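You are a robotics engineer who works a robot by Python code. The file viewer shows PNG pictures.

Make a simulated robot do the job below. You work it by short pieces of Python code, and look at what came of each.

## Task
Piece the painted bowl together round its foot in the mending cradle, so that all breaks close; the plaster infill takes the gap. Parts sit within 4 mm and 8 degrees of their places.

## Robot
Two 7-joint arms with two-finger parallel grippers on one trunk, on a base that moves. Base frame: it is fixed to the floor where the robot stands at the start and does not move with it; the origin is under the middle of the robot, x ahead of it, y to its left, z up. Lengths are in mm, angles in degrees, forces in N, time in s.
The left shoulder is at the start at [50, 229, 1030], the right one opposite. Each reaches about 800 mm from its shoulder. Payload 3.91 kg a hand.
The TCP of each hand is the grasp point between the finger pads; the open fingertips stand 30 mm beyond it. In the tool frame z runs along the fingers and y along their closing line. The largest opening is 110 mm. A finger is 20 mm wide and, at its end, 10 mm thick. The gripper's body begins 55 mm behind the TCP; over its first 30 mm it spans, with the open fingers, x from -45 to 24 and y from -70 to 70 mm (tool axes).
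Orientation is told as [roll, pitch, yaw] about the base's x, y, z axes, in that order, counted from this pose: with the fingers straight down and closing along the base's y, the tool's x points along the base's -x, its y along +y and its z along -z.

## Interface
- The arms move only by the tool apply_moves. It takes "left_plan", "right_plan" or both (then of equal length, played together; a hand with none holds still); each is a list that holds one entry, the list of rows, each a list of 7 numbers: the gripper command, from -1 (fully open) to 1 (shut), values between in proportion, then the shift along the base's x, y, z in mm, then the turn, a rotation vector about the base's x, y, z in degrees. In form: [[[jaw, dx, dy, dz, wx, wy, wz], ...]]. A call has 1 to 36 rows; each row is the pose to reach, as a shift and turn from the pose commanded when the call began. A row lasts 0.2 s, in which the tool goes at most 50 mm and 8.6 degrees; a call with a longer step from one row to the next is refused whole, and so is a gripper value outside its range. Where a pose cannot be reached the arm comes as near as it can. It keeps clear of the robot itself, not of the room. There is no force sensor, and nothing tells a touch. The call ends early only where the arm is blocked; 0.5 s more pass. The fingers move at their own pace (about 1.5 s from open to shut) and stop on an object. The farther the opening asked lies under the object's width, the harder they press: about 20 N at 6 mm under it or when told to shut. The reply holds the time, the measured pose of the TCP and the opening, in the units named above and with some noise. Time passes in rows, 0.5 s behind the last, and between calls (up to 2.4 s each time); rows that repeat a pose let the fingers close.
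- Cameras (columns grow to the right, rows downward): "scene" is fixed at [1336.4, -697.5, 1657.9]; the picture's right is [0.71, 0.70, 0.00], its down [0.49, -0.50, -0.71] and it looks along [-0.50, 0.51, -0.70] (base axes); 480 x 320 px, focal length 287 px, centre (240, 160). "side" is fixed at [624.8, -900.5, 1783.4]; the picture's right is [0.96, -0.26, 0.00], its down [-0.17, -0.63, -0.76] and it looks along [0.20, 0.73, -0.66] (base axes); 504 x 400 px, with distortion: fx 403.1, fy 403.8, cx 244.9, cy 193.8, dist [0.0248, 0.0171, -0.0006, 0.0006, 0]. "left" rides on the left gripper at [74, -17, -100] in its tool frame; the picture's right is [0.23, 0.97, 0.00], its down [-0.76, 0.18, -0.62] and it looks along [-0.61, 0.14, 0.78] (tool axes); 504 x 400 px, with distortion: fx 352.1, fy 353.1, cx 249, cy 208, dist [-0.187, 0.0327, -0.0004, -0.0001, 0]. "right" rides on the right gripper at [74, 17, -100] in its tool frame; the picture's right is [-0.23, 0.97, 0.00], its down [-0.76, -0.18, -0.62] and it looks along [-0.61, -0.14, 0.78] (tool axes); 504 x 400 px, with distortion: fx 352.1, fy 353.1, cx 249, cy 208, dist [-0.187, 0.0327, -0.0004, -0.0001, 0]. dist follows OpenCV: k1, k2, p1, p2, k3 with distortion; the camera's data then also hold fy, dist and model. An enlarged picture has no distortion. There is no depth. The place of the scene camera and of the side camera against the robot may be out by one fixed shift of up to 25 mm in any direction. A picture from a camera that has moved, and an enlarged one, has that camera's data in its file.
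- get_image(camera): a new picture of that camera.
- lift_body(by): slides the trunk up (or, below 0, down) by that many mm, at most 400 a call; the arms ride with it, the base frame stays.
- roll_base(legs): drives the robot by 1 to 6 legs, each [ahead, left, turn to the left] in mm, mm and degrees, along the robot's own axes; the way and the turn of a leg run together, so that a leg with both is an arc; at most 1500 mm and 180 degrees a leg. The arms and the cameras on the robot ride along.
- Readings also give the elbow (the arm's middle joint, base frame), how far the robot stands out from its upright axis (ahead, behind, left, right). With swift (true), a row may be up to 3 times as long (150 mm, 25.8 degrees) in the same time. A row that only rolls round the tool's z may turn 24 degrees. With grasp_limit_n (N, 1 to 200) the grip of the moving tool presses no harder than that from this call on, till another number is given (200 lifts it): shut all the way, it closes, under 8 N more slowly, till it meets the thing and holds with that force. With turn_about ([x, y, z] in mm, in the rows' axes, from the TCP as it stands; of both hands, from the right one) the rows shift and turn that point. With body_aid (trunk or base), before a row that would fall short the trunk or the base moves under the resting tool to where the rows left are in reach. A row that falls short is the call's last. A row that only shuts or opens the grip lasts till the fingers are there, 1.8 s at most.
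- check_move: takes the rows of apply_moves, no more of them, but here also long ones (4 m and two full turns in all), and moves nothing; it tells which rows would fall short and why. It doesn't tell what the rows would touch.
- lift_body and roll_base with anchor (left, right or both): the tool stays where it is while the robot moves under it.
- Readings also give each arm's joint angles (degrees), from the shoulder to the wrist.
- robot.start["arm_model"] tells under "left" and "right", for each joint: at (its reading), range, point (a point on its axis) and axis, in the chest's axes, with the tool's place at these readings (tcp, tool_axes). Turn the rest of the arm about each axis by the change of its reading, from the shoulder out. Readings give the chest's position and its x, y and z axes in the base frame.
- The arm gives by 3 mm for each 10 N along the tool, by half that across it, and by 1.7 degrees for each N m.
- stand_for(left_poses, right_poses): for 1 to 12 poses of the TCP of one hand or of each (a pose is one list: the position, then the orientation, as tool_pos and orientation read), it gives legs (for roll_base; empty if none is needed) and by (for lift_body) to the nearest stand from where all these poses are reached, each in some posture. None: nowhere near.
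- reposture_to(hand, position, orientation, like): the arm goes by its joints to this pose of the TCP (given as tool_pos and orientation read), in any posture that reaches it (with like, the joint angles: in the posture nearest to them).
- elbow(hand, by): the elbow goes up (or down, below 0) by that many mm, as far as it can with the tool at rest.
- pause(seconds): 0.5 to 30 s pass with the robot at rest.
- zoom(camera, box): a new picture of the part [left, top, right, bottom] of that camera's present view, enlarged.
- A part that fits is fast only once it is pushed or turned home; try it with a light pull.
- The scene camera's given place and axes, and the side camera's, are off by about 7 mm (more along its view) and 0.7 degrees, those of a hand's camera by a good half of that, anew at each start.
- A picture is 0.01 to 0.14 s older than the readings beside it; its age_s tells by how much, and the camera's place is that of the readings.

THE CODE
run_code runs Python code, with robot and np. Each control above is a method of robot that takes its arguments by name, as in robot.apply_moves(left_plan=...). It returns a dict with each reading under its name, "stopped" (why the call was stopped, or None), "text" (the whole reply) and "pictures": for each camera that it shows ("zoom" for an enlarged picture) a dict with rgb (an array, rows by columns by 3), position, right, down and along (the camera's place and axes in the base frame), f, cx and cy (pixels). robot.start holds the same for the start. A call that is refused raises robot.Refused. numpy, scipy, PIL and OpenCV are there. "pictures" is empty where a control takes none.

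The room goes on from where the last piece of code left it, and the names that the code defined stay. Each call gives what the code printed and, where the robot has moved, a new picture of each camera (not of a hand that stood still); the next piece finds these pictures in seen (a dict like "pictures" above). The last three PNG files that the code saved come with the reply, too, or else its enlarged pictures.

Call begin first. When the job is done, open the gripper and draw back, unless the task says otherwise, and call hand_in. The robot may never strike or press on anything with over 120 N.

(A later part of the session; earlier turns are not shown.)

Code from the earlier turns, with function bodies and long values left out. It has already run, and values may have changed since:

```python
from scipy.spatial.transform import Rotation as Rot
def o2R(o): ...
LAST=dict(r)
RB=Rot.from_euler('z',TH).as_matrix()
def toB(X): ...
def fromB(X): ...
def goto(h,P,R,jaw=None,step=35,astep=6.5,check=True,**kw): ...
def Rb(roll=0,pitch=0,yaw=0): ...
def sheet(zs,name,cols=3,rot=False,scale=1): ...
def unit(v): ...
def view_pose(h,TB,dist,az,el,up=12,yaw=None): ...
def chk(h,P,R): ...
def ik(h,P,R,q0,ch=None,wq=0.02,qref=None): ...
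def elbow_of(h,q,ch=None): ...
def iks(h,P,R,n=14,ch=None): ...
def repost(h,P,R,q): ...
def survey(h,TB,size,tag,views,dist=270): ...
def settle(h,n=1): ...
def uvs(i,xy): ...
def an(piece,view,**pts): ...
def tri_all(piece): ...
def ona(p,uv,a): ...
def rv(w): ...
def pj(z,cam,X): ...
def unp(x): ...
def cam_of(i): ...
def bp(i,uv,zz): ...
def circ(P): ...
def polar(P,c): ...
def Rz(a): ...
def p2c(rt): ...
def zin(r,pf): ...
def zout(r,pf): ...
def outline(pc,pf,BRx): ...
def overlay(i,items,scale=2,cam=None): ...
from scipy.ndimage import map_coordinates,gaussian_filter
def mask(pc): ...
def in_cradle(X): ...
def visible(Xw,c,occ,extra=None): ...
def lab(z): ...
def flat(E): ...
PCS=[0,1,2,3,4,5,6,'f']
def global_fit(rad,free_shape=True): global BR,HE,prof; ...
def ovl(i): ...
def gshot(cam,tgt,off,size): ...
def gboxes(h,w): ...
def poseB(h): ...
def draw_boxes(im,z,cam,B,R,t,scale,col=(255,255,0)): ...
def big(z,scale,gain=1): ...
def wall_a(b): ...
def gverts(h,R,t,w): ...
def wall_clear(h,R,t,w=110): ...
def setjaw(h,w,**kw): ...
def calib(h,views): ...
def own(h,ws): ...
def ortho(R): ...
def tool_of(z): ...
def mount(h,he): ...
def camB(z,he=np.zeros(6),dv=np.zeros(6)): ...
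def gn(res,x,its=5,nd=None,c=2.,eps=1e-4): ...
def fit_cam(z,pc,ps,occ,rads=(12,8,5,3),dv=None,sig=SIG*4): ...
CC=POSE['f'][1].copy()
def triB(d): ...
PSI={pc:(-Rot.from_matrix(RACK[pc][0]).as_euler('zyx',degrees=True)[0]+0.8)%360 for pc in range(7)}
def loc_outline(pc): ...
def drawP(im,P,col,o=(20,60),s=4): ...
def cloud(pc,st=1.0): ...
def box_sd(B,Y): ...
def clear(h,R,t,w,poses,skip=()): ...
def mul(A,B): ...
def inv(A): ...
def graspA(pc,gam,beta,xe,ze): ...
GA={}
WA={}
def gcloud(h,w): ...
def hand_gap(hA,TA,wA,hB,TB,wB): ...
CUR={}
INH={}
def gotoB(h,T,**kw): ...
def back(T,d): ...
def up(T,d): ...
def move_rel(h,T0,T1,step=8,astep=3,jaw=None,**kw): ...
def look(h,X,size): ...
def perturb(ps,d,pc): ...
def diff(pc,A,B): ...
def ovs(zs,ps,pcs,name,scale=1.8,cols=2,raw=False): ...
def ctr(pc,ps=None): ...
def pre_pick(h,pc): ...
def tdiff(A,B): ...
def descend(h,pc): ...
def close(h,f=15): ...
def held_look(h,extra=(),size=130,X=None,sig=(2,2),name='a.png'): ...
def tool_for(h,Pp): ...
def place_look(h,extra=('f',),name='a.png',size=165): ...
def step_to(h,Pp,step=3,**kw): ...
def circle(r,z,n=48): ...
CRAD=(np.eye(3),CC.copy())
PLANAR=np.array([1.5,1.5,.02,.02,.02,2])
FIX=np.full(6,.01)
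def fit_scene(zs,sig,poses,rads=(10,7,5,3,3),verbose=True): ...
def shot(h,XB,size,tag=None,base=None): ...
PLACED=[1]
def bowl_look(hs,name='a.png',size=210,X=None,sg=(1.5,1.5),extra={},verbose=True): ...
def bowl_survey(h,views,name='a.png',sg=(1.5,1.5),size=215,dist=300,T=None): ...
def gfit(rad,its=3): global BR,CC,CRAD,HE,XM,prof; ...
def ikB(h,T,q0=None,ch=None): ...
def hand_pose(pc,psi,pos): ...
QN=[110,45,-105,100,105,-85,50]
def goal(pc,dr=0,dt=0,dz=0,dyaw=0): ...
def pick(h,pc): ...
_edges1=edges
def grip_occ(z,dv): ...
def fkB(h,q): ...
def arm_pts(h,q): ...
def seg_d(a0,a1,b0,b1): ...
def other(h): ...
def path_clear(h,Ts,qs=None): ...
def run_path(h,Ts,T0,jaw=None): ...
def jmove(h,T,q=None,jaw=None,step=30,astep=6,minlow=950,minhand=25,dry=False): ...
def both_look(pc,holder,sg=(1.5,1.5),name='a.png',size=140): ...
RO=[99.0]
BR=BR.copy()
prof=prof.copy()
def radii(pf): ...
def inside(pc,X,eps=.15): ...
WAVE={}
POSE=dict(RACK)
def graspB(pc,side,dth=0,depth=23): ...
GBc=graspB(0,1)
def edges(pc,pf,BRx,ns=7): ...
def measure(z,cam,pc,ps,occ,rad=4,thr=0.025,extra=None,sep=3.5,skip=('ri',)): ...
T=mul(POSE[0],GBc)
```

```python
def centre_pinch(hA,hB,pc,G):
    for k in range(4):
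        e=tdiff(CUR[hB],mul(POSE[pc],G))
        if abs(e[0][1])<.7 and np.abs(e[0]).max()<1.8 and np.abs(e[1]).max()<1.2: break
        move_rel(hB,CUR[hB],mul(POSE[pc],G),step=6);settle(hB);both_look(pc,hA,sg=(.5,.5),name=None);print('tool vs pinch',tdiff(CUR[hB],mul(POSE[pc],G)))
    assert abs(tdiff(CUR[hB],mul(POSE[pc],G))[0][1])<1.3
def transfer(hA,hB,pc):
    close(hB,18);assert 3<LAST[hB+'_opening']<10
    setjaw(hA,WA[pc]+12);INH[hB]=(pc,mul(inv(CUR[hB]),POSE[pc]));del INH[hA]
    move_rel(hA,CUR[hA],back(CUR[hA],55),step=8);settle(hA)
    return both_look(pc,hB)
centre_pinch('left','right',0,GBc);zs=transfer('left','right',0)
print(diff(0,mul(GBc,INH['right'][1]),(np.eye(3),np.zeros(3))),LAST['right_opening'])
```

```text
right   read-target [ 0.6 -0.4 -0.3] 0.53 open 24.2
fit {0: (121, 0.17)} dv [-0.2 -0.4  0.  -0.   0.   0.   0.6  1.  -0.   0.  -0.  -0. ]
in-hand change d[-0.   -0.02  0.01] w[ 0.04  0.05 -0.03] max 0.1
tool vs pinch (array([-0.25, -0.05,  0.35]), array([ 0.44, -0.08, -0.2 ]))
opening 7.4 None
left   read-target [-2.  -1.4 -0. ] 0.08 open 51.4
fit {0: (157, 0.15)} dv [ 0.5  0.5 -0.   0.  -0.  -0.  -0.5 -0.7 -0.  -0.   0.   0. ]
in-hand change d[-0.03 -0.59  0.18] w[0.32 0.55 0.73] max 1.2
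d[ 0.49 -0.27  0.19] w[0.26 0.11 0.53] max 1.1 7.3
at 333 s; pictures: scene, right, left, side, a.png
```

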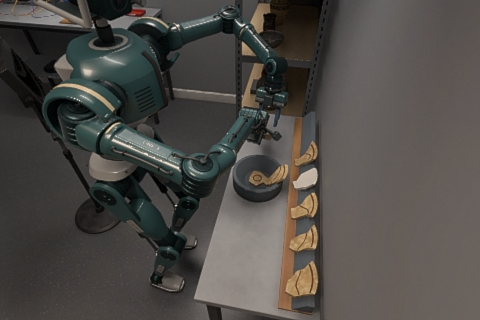

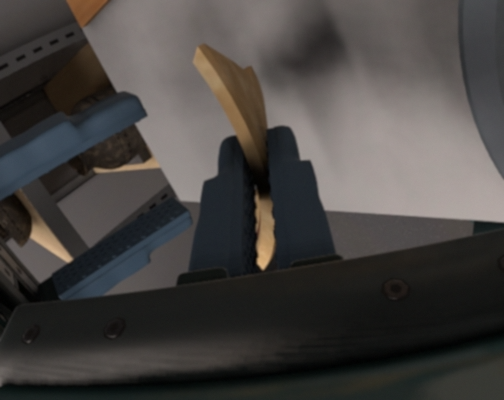

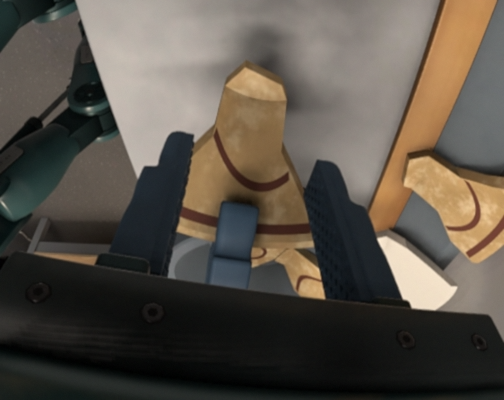

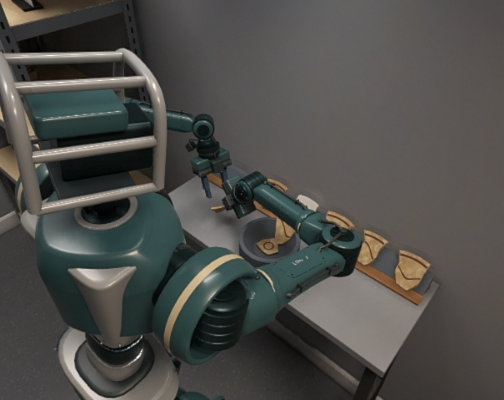

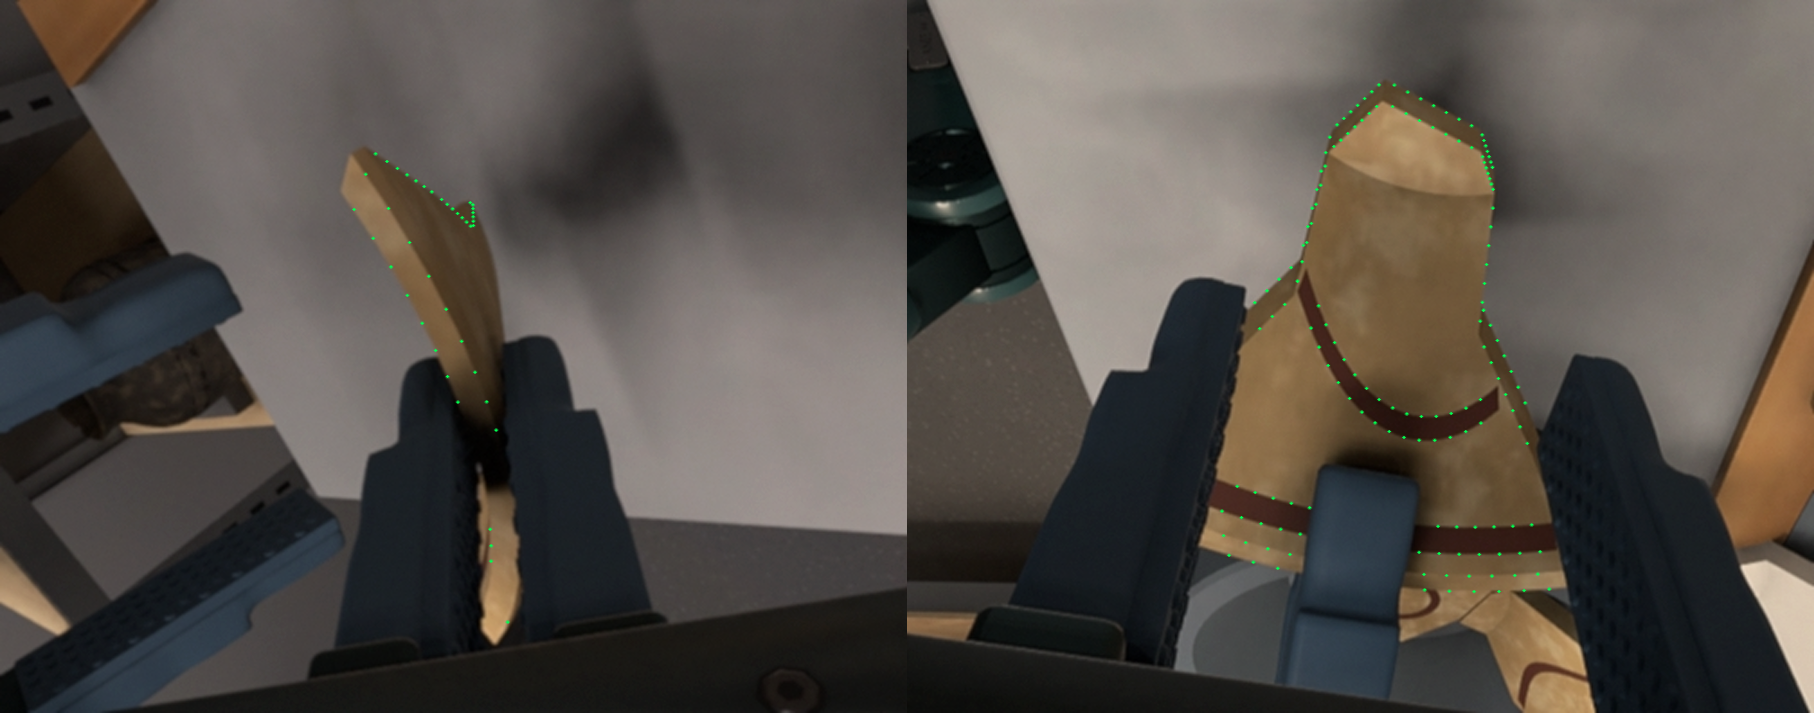

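```python
def vpB(h,T,dist,az,el,up=12): P,R=view_pose(h,T,dist,az,el,up);return RB.T@R,toB(P)
def find_obs(h,hB,pc,cands,dist=300):
    out=[];TB_=tool_for(hB,goal(pc));TB2=tool_for(hB,goal(pc,dr=10,dz=85));tgt=CC+Rz(PSI[pc])@[20,0,30]
    for az,el in cands:
        T=vpB(h,tgt,dist,az,el);q,e,m,el_=ikB(h,T);wc,zm=wall_clear(h,*T)
        out.append(((az,el),q,e,m,round(wc),round(zm),hand_gap(h,T,110,hB,TB_,10)[0],hand_gap(h,T,110,hB,TB2,10)[0]));print(out[-1])
    return tgt
move_rel('left',CUR['left'],up(CUR['left'],[0,40,70]),step=20,jaw=-1)
tgt=find_obs('left','right',0,[(-90,55),(-110,55),(-125,55),(-125,65),(-110,45)])
```

```text
left   read-target [1.7 0.9 0.4] 0.11 open 109.5
((-90, 55), array([ 98.,  26., -97.,  95., 105., -80., -27.]), np.float64(0.0), 35, 173, 1017, 64.5, 67.6)
((-110, 55), array([ 99.,  21., -99.,  83., 109., -84., -53.]), np.float64(0.0), 31, 137, 1017, 86.1, 85.7)
((-125, 55), array([  99.,   15., -101.,   74.,  111.,  -86.,  -71.]), np.float64(0.0), 29, 111, 1017, 101.2, 97.6)
((-125, 65), array([ 104.,    9., -105.,   78.,  108.,  -87.,  -62.]), np.float64(0.0), 28, 146, 1029, 77.5, 63.6)
((-110, 45), array([ 91.,  27., -93.,  82., 110., -82., -61.]), np.float64(0.0), 33, 119, 1000, 109.3, 120.3)
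at 334 s; pictures: scene, left, side
```

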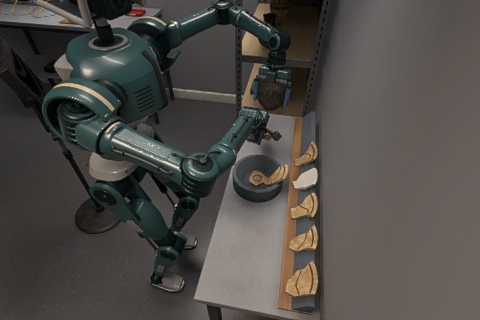

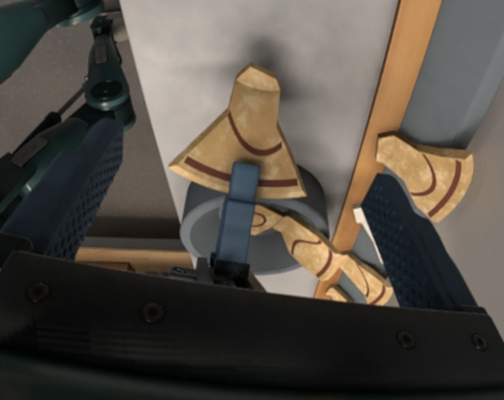

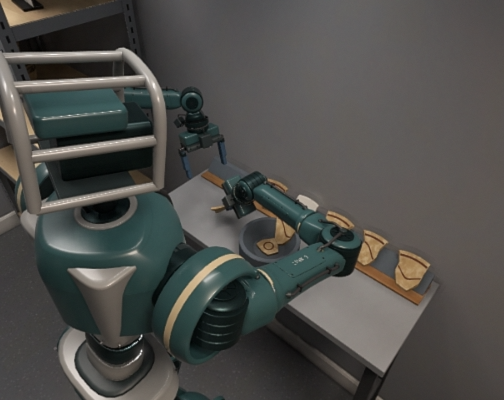

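```python
h='right'
move_rel(h,CUR[h],up(CUR[h],[0,-20,70]),step=15)
jmove(h,tool_for(h,goal(0,dr=10,dz=88)),minlow=945,step=20,astep=5)
move_rel(h,poseB(h),tool_for(h,goal(0,dr=8,dz=25)),step=12)
jmove('left',vpB('left',tgt,300,-120,58));settle('left')
def place_look(h,name='a.png',size=215,sg=(.7,.7),own=True):
    pc,I=INH[h];X=CC+Rz(PSI[pc])@[12,0,35];zs=[look(other(h),X,size)]
    zo=look(h,CC+Rz(PSI[pc])@[55,0,35],170)
    if own: zs.append(zo)
    P=dict(POSE);P[pc]=mul(tool_of(zo),I)
    s={'c':FIX,'f':PLANAR,pc:(1.5,1.5)};s.update({p:sg for p in PLACED});ps=fit_scene(zs,s,P,rads=(7,5,3,3))
    POSE.update({p:ps[p] for p in s if p!='c'})
    if own: I2=mul(inv(CUR[h]),ps[pc]);print('   in-hand change',diff(pc,I2,I));INH[h]=(pc,I2)
    for p in s:
        if p!='c': print('  ',p,diff(p,ps[p],CRAD))
    if name: ovs(zs,ps,[p for p in s],name)
    return zs
zs=place_look(h)
```

```text
right   read-target [-0.7  1.1 -1.7] 0.02 open 7.3
right q [  98.   29. -106.  140.   47.  -83.   13.] rows 16 {'wall': 169, 'hand': 94, 'low': 941, 'arm': 166}
Traceback (most recent call last):
  File "code57", line 3, in <module>
    jmove(h,tool_for(h,goal(0,dr=10,dz=88)),minlow=945,step=20,astep=5)
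    ~~~~~^^^^^^^^^^^^^^^^^^^^^^^^^^^^^^^^^^^^^^^^^^^^^^^^^^^^^^^^^^^^^^
  File "code48", line 44, in jmove
    assert c['wall']>15 and c['low']>=minlow and c['hand']>=minhand and c['arm']>0,c
           ^^^^^^^^^^^^^^^^^^^^^^^^^^^^^^^^^^^^^^^^^^^^^^^^^^^^^^^^^^^^^^^^^^^^^^^
AssertionError: {'wall': 169, 'hand': 94, 'low': 941, 'arm': 166}
at 336 s; pictures: scene, right, side
```

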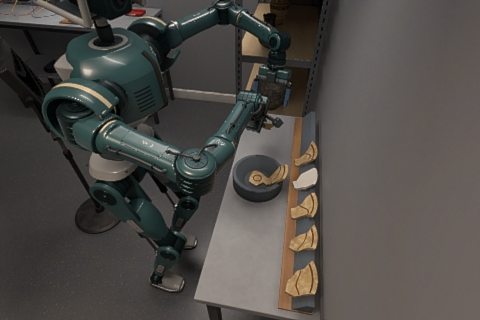

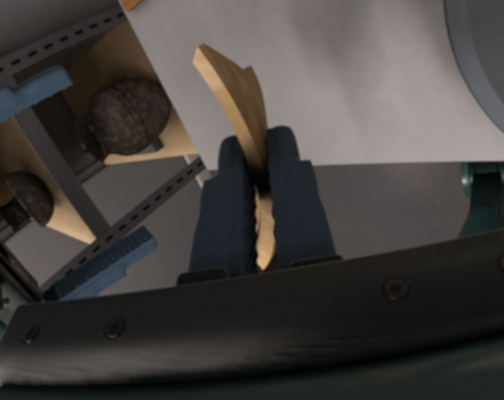

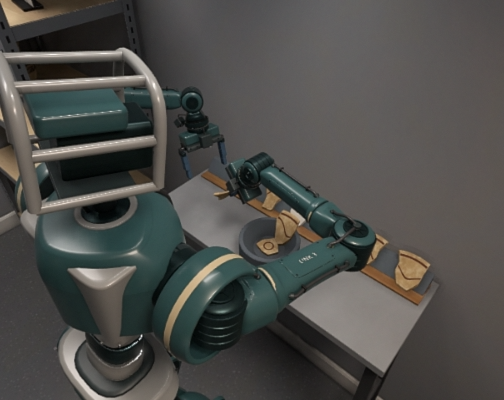

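```python
jmove(h,tool_for(h,goal(0,dr=8,dz=72)),minlow=922,step=20,astep=5)
move_rel(h,poseB(h),tool_for(h,goal(0,dr=8,dz=25)),step=12)
jmove('left',vpB('left',tgt,300,-120,58));settle('left')
def place_look(h,name='a.png',size=215,sg=(.7,.7),own=True):
    pc,I=INH[h];X=CC+Rz(PSI[pc])@[12,0,35];zs=[look(other(h),X,size)]
    zo=look(h,CC+Rz(PSI[pc])@[55,0,35],170)
    if own: zs.append(zo)
    P=dict(POSE);P[pc]=mul(tool_of(zo),I)
    s={'c':FIX,'f':PLANAR,pc:(1.5,1.5)};s.update({p:sg for p in PLACED});ps=fit_scene(zs,s,P,rads=(7,5,3,3))
    POSE.update({p:ps[p] for p in s if p!='c'})
    if own: I2=mul(inv(CUR[h]),ps[pc]);print('   in-hand change',diff(pc,I2,I));INH[h]=(pc,I2)
    for p in s:
        if p!='c': print('  ',p,diff(p,ps[p],CRAD))
    if name: ovs(zs,ps,[p for p in s],name)
    return zs
zs=place_look(h)
```

```text
right q [  93.   29. -107.  139.   43.  -84.   12.] rows 16 {'wall': 169, 'hand': 94, 'low': 932, 'arm': 167}
right at [ -99.3  -40.2 1018.5] err [ 0.7 -2.7  2.7] [82.3, 31.9, -96.4, 139.4, 40.6, -90.5, 4.3]
right   read-target [ 1.3  0.9 -2.5] 0.44 open 7.3
left q [ 101.   15. -101.   78.  110.  -86.  -62.] rows 8 {'wall': 129, 'hand': 95, 'low': 1021, 'arm': 157}
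left at [  27.6   48.4 1056.3] err [ 1.4  0.5 -1.4] [102.7, 14.7, -104.7, 78.1, 112.4, -83.6, -63.3]
fit {'c': (161, 0.11), 'f': (148, 0.14), 0: (196, 0.08), 1: (345, 0.12)} dv [-0.1 -0.5  0.3  0.  -0.  -0.  -0.2  0.2 -0.2 -0.  -0.   0. ]
   in-hand change d[-0.54  0.3  -0.22] w[0.29 0.39 0.18] max 1.0
   f d[-1.5   0.65  0.12] w[-0.01  0.01  0.44] max 1.9
   0 d[ 6.61 -0.75 22.75] w[ 0.64  0.24 -0.01] max 24.2
   1 d[-0.82 -0.67 -0.92] w[-0.49  2.35  0.08] max 2.7
at 343 s; pictures: scene, right, left, side, a.png
```

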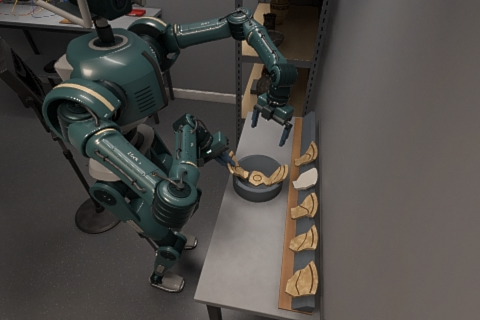

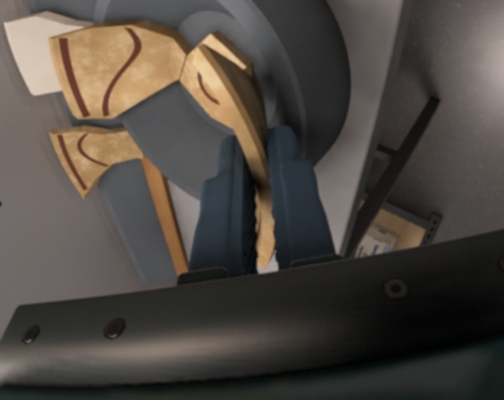

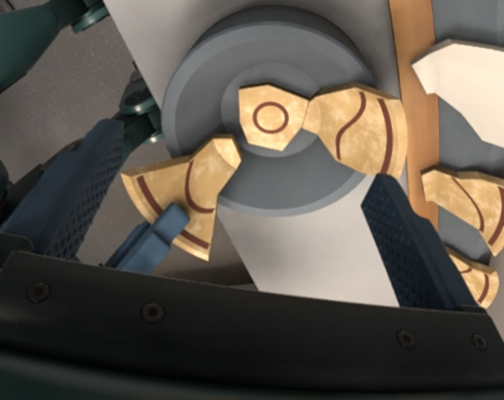

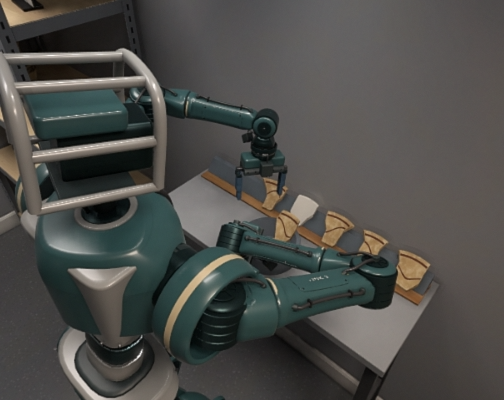

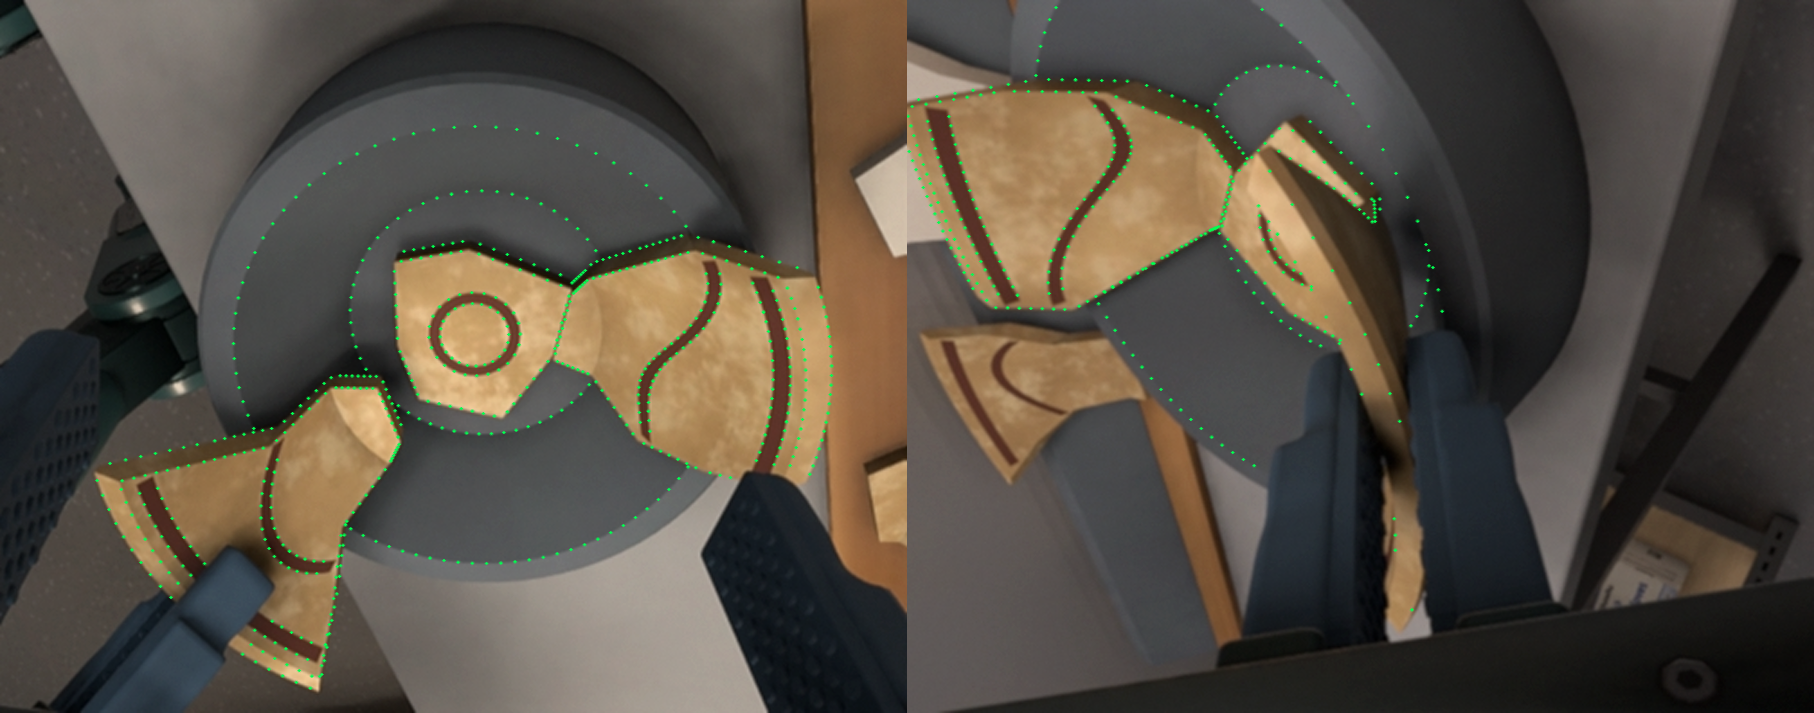

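```python
CMD={}
def blend(A,B,g): return rv(g*Rot.from_matrix(B[0]@A[0].T).as_rotvec(degrees=True))@A[0],A[1]+g*(B[1]-A[1])
def cmd_reset(h): CMD[h]=[CUR[h],1]
def step_to(h,Pp,step=4,update=True,**kw):
    T=tool_for(h,Pp);move_rel(h,CMD[h][0],T,step=step,astep=2);settle(h);zs=place_look(h,**kw)
    n=CMD[h][1]+1;CMD[h]=[blend(T,CUR[h],1/min(n,4)),n] if update else [T,n-1];return zs
cmd_reset(h)
step_to(h,goal(0,dr=6,dz=14),name=None);step_to(h,goal(0,dr=3.5,dz=7),name=None);zs=step_to(h,goal(0,dr=1.2,dz=3))
```

```text
right   read-target [-1.   0.8 -0.7] 0.33 open 7.3
fit {'c': (164, 0.1), 'f': (156, 0.15), 0: (195, 0.09), 1: (353, 0.12)} dv [-0.1 -0.6  0.1  0.  -0.   0.   0.3 -0.1  0.4 -0.  -0.  -0. ]
   in-hand change d[-0.04  0.07 -0.05] w[ 0.05 -0.04  0.15] max 0.2
   f d[-1.51  0.64  0.11] w[-0.01  0.01  0.44] max 1.9
   0 d[ 6.53 -0.98 14.24] w[-0.24  0.21  0.14] max 16.0
   1 d[-0.86 -0.62 -0.87] w[-0.53  2.33  0.11] max 2.7
right   read-target [-0.4  0.5  1.8] 0.38 open 7.3
fit {'c': (158, 0.12), 'f': (154, 0.13), 0: (191, 0.12), 1: (355, 0.11)} dv [-0.1 -0.6  0.2  0.  -0.   0.   0.4  0.1  0.3 -0.  -0.  -0. ]
   in-hand change d[-0.14  0.07 -0.2 ] w[ 0.04 -0.02  0.08] max 0.3
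   f d[-1.52  0.66  0.12] w[-0.01  0.01  0.53] max 1.9
   0 d[ 3.94 -0.7   8.34] w[-0.21  0.17  0.24] max 9.5
   1 d[-0.86 -0.57 -0.86] w[-0.48  2.33  0.16] max 2.7
right   read-target [ 0.7 -0.5  0.6] 0.39 open 7.3
fit {'c': (156, 0.09), 'f': (161, 0.12), 0: (187, 0.09), 1: (354, 0.12)} dv [-0.1 -0.6  0.3  0.  -0.   0.  -0.5  0.4  0.5  0.  -0.  -0. ]
   in-hand change d[0.08 0.08 0.26] w[-0.13  0.15  0.06] max 0.4
   f d[-1.47  0.68  0.12] w[-0.01  0.01  0.52] max 1.9
   0 d[ 2.04 -0.46  4.76] w[-0.32  0.33  0.21] max 5.5
   1 d[-0.81 -0.61 -0.93] w[-0.47  2.34  0.15] max 2.6
at 347 s; pictures: scene, right, side, a.png
```

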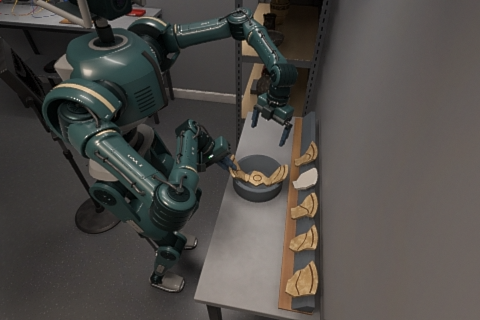

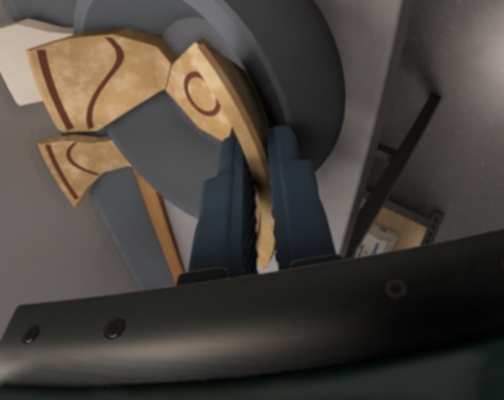

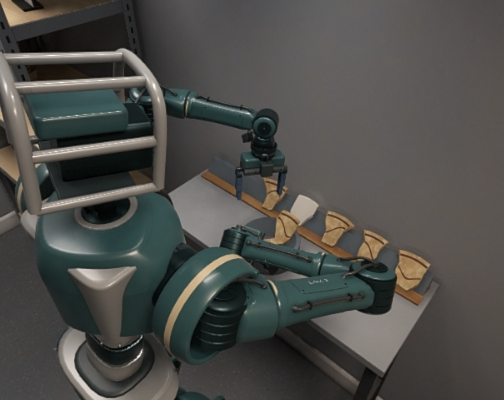

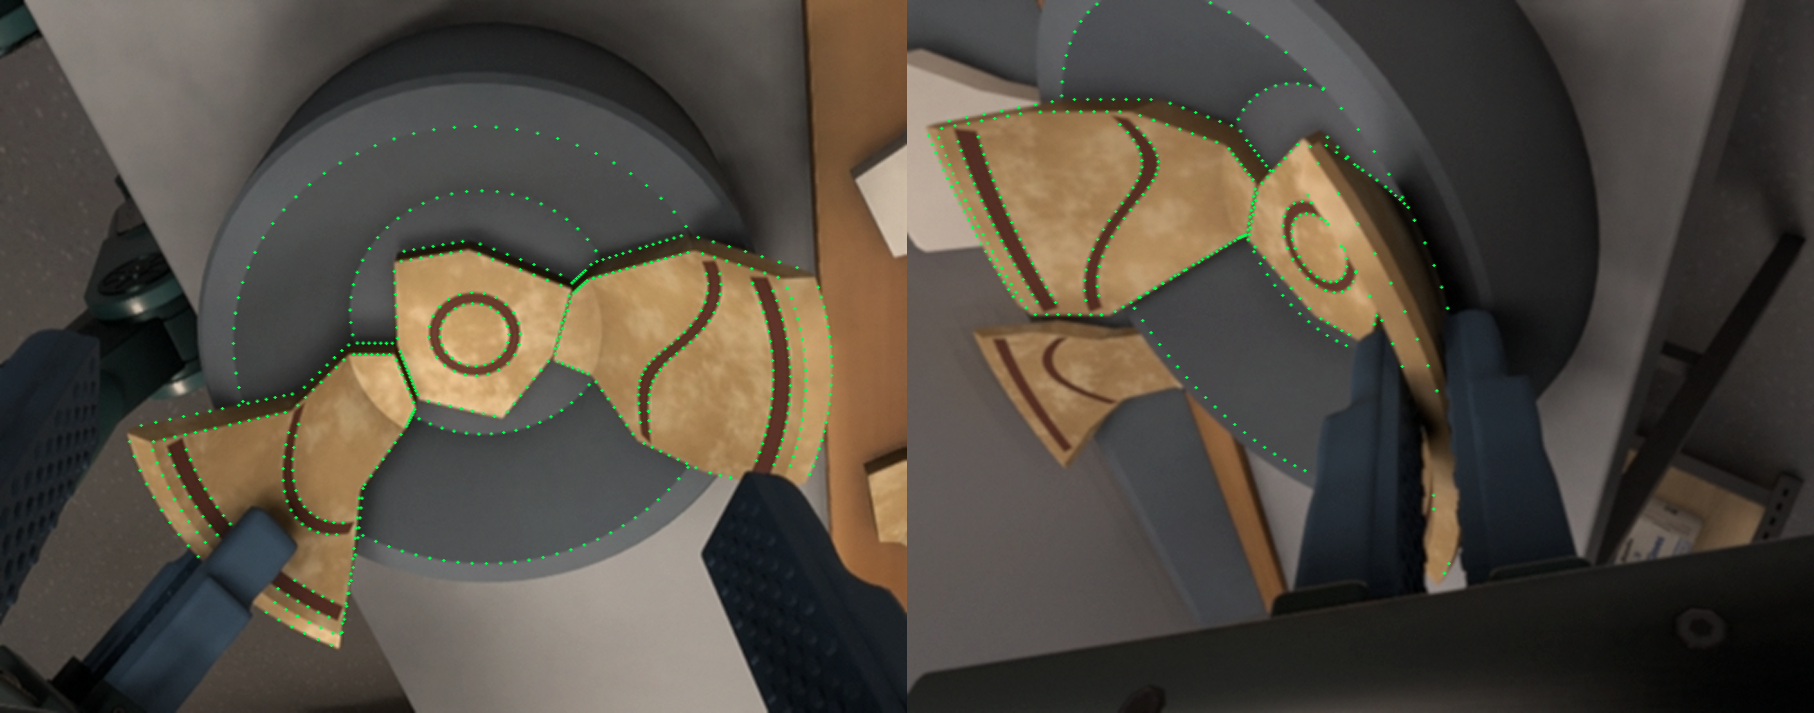

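```python
zs=step_to(h,goal(0,dr=-0.3,dz=0.3),step=2)
```

```text
right   read-target [-0.1  0.6  1.4] 0.46 open 7.3
fit {'c': (157, 0.13), 'f': (172, 0.14), 0: (179, 0.09), 1: (356, 0.11)} dv [-0.1 -0.6  0.1  0.   0.   0.  -0.1 -0.3 -0.  -0.   0.  -0. ]
   in-hand change d[-0.1  -0.15  0.05] w[-0.07  0.08 -0.08] max 0.3
   f d[-0.6   1.08  0.12] w[-0.01  0.01  0.82] max 1.7
   0 d[ 0.09 -1.09  1.04] w[ 0.1   0.16 -0.34] max 1.7
   1 d[-0.6  -0.52 -0.69] w[-0.48  1.95  0.39] max 2.3
at 348 s; pictures: scene, right, side, a.png
```

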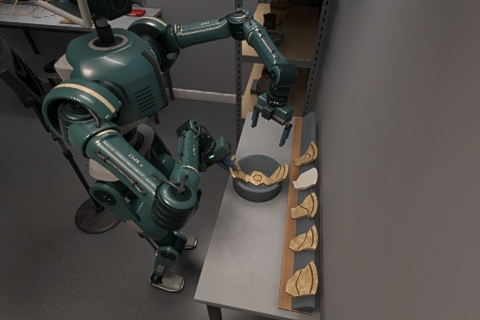

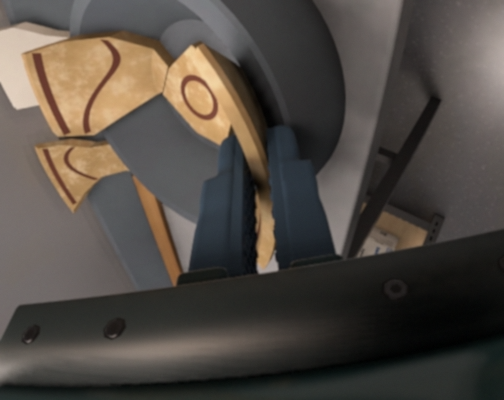

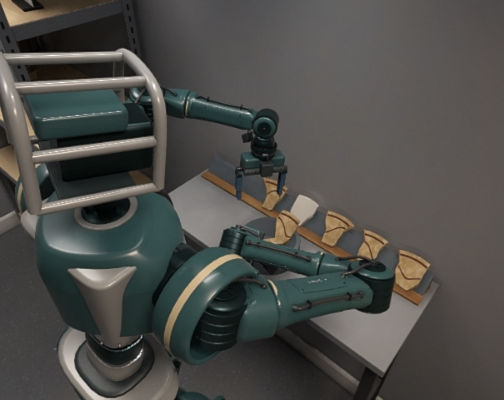

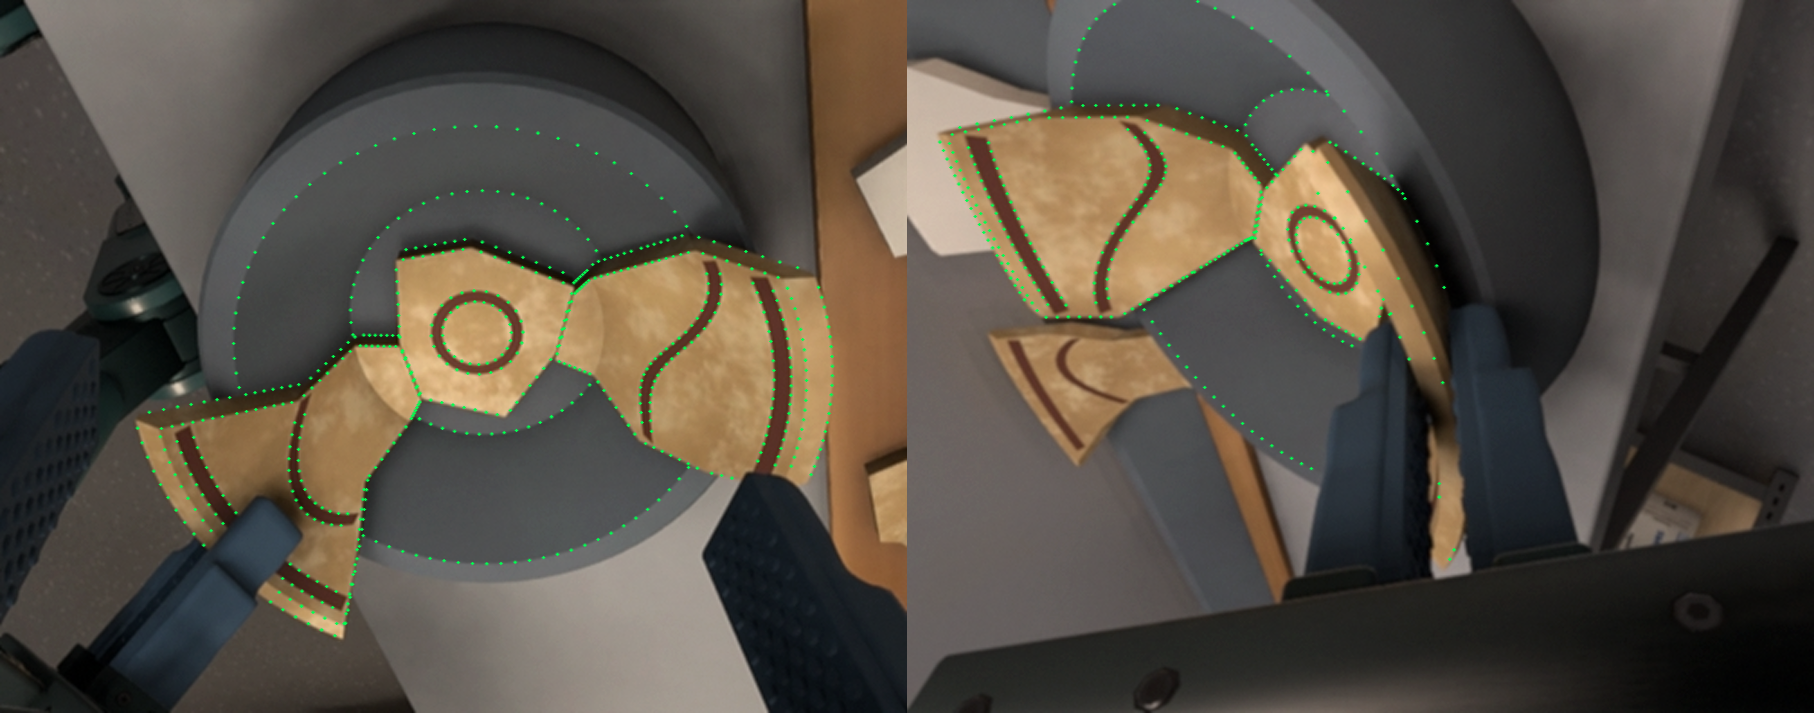

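```python
def nudge(h,dr=0,dt=0,dz=0,w=(0,0,0),**kw):
    """shift the held piece by so much from the commanded pose (piece axes), turning about its middle"""
    pc=INH[h][0];M=Rz(PSI[pc]);Pp=mul(CMD[h][0],INH[h][1]);Pp=perturb(Pp,np.r_[M@[dr,dt,dz],M@np.array(w,float)],pc)
    T=tool_for(h,Pp);move_rel(h,CMD[h][0],T,step=3,astep=2);CMD[h][0]=T;settle(h);return place_look(h,**kw)
zs=nudge(h,-0.4,1.4,-1.2,(0,0,.3))
```

```text
right   read-target [ 1.5  1.3 -0.1] 0.36 open 7.3
fit {'c': (154, 0.1), 'f': (171, 0.15), 0: (176, 0.1), 1: (354, 0.12)} dv [-0.  -0.6  0.2  0.   0.   0.  -0.8  0.2  0.9  0.  -0.  -0. ]
   in-hand change d[0.28 0.02 0.4 ] w[-0.05  0.08 -0.15] max 0.6
   f d[0.39 1.49 0.12] w[-0.01  0.01  0.93] max 2.1
   0 d[-0.55  0.44  0.22] w[-0.01  0.41 -0.27] max 1.2
   1 d[-0.28 -0.5  -0.46] w[-0.51  1.44  0.38] max 1.7
at 349 s; pictures: scene, side, a.png
```

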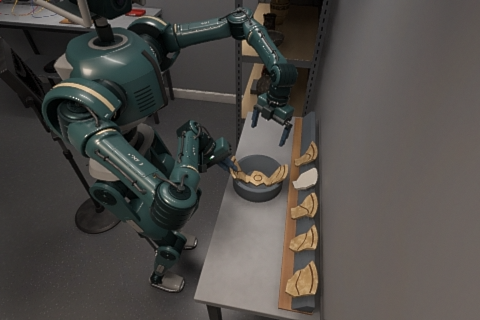

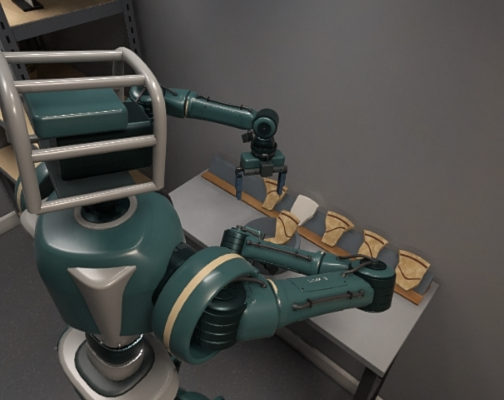

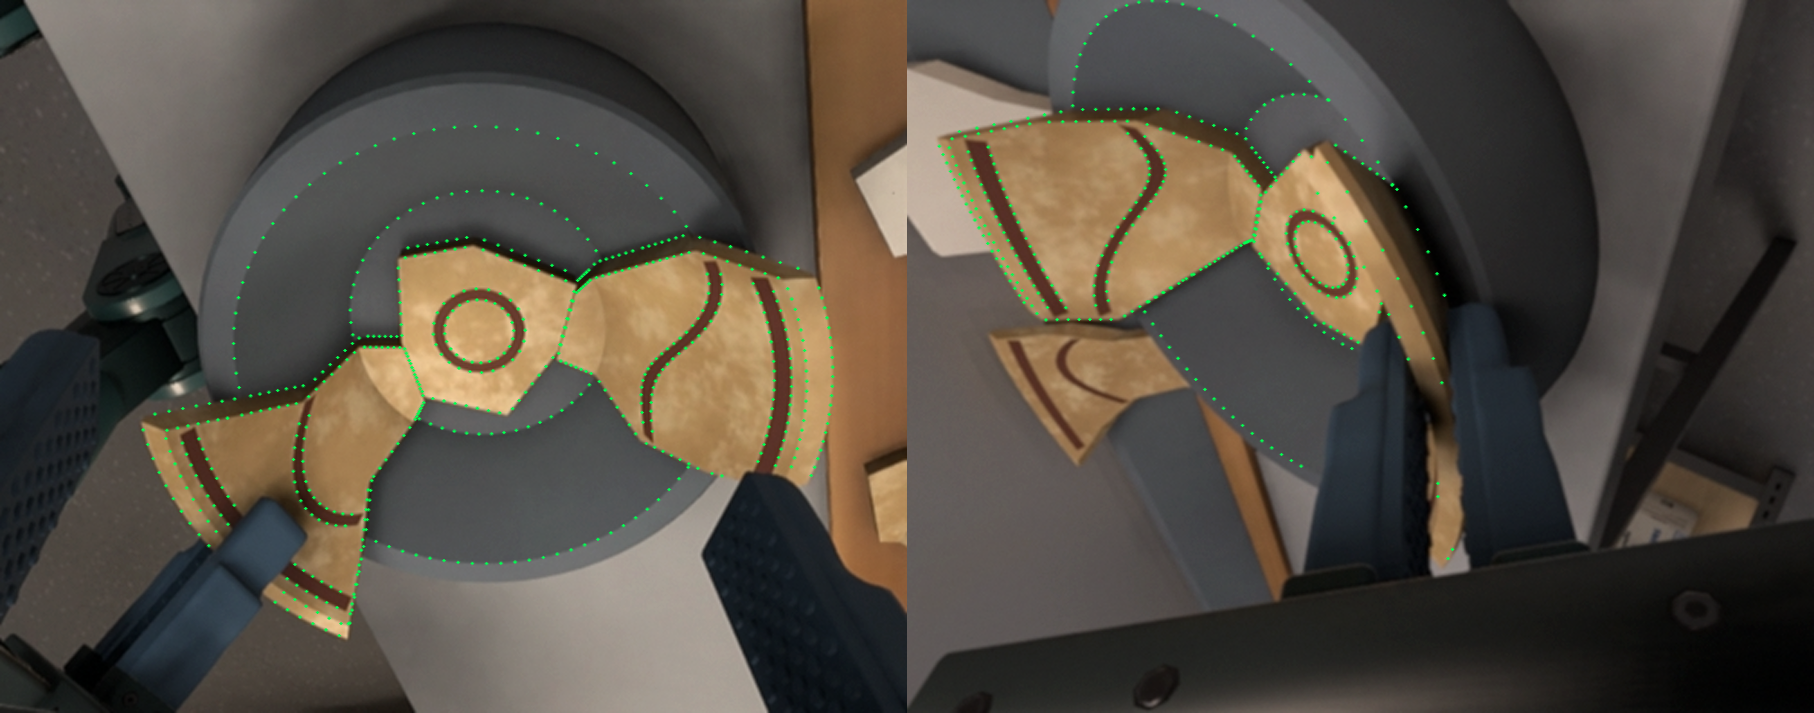

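```python
def release(h,w=16):
    pc=INH[h][0];setjaw(h,w);del INH[h];PLACED.append(pc)
    move_rel(h,CUR[h],back(CUR[h],40),step=6);settle(h)
    return bowl_look([other(h),h],size=220,sg=(1,1))
zs=release('right')
```

```text
right   read-target [ 0.5 -0.8  0.1] 0.67 open 16.4
fit {'c': (165, 0.12), 'f': (181, 0.15), 1: (355, 0.12), 0: (210, 0.1)} dv [-0.1 -0.5  0.1  0.  -0.   0.   0.7 -0.6 -0.2 -0.  -0.1 -0.1]
   f d[0.31 1.52 0.12] w[-0.01  0.01  0.92] max 2.1
   1 d[-0.32 -0.49 -0.38] w[-0.61  1.25  0.31] max 1.7
   0 d[-0.01  0.38 -0.32] w[0.17 0.99 0.05] max 1.0
at 353 s; pictures: scene, right, side, a.png
```

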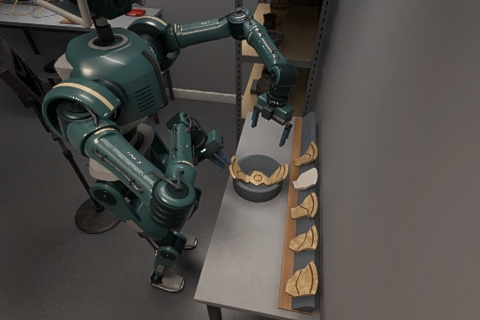

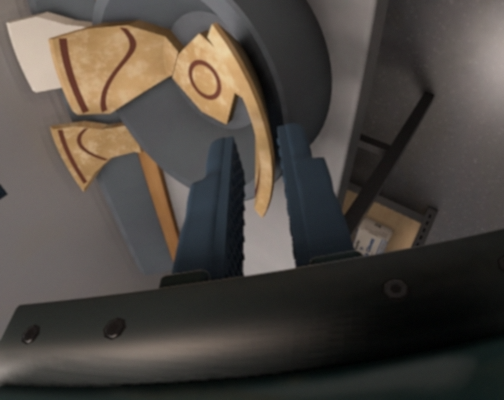

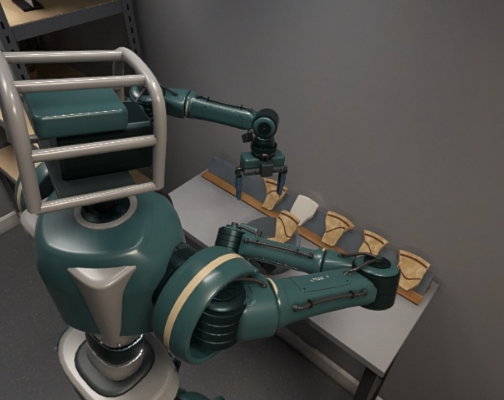

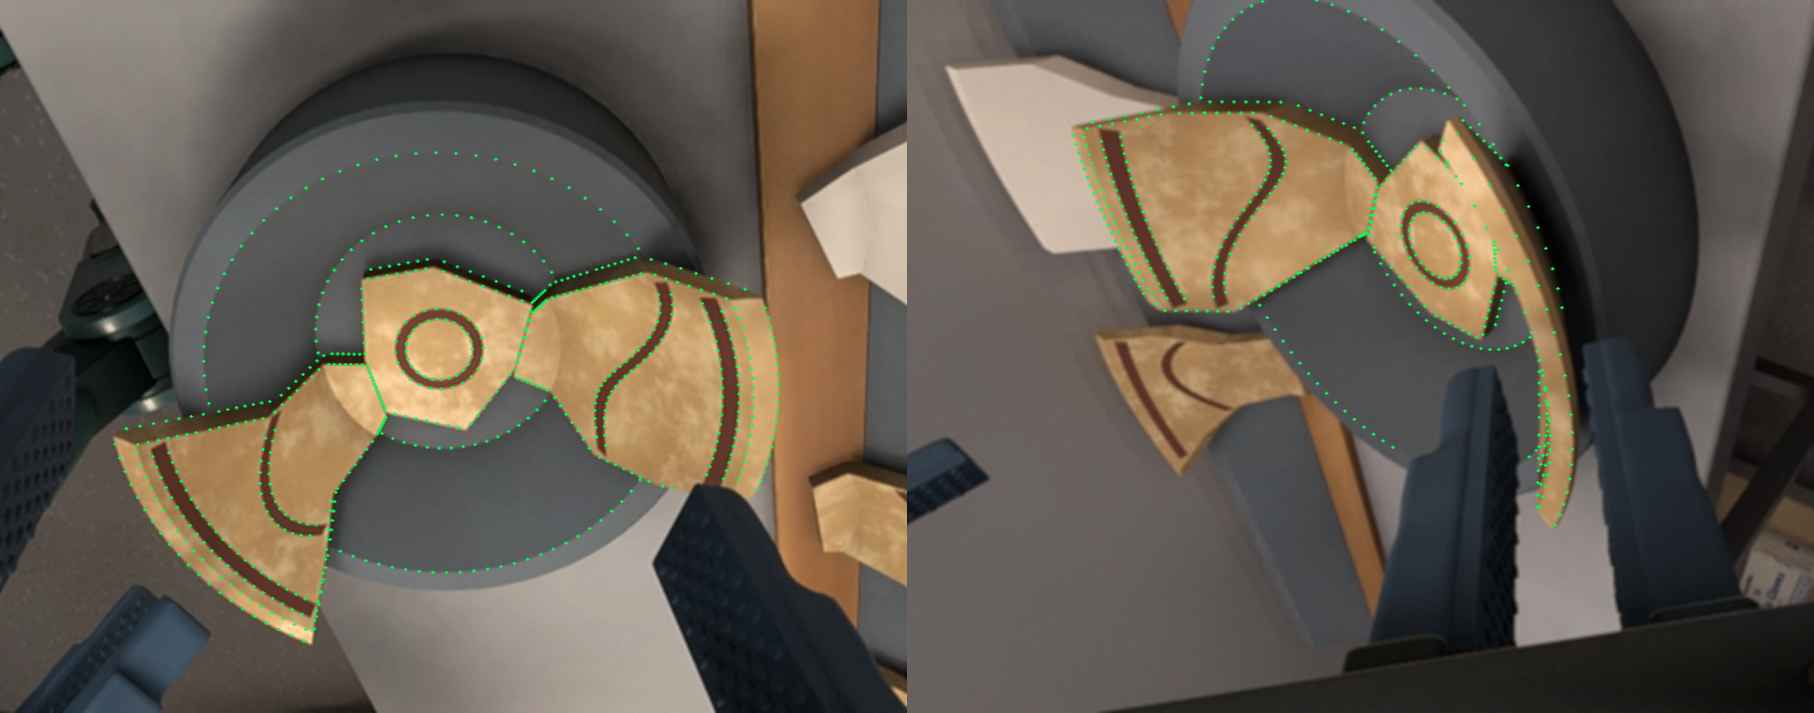

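```python
jmove('left',(o2R([0,0,0]),np.array([-20,260,1100.])),QN)
move_rel('right',CUR['right'],up(CUR['right'],[0,-30,35]),step=15)
T=mul(POSE[5],GA[5]);jmove('right',up(back(T,130),[-25,0,40]),QN)
pick('right',5)
```

```text
left q [ 112.   53. -106.  107.  103.  -88.   52.] rows 22 {'wall': 131, 'hand': 111, 'low': 1021, 'arm': 179}
left at [ -22.5  258.8 1100.4] err [-2.5 -1.2  0.4] [126.2, 49.8, -123.8, 107.5, 110.6, -79.2, 48.7]
right   read-target [ 1.4  5.2 -6.7] 0.18 open 16.4
right q [ 83.  63. -85. 119.  57. -73.  61.] rows 18 {'wall': 173, 'hand': 246, 'low': 971, 'arm': 295}
right at [  40.5 -247.7 1052.6] err [-0.7 -1.6  0.6] [74.7, 62.8, -74.4, 119.1, 56.4, -76.4, 58.8]
fit {5: (187, 0.13)} dv [-1.1  0.5 -0.6 -0.   0.   0. ]
d[ 0.1  -0.04  0.05] w[ 0.06 -0.04  0.  ] max 0.2
right   read-target [ 2.2 -0.9 -0.9] 0.25 open 62.6
fit {5: (133, 0.12)} dv [-0.4 -0.  -0.5 -0.   0.   0. ]
tool err (array([-0.29, -1.31,  0.91]), array([-0.  , -0.2 , -0.02]))
opening 50.9 None
fit {5: (122, 0.15)} dv [-0.   0.1 -0.   0.  -0.   0. ]
moved d[ 0.17 -1.22  0.18] w[0.06 0.36 0.1 ] max 1.3
at 370 s; pictures: scene, right, left, side, a.png
```

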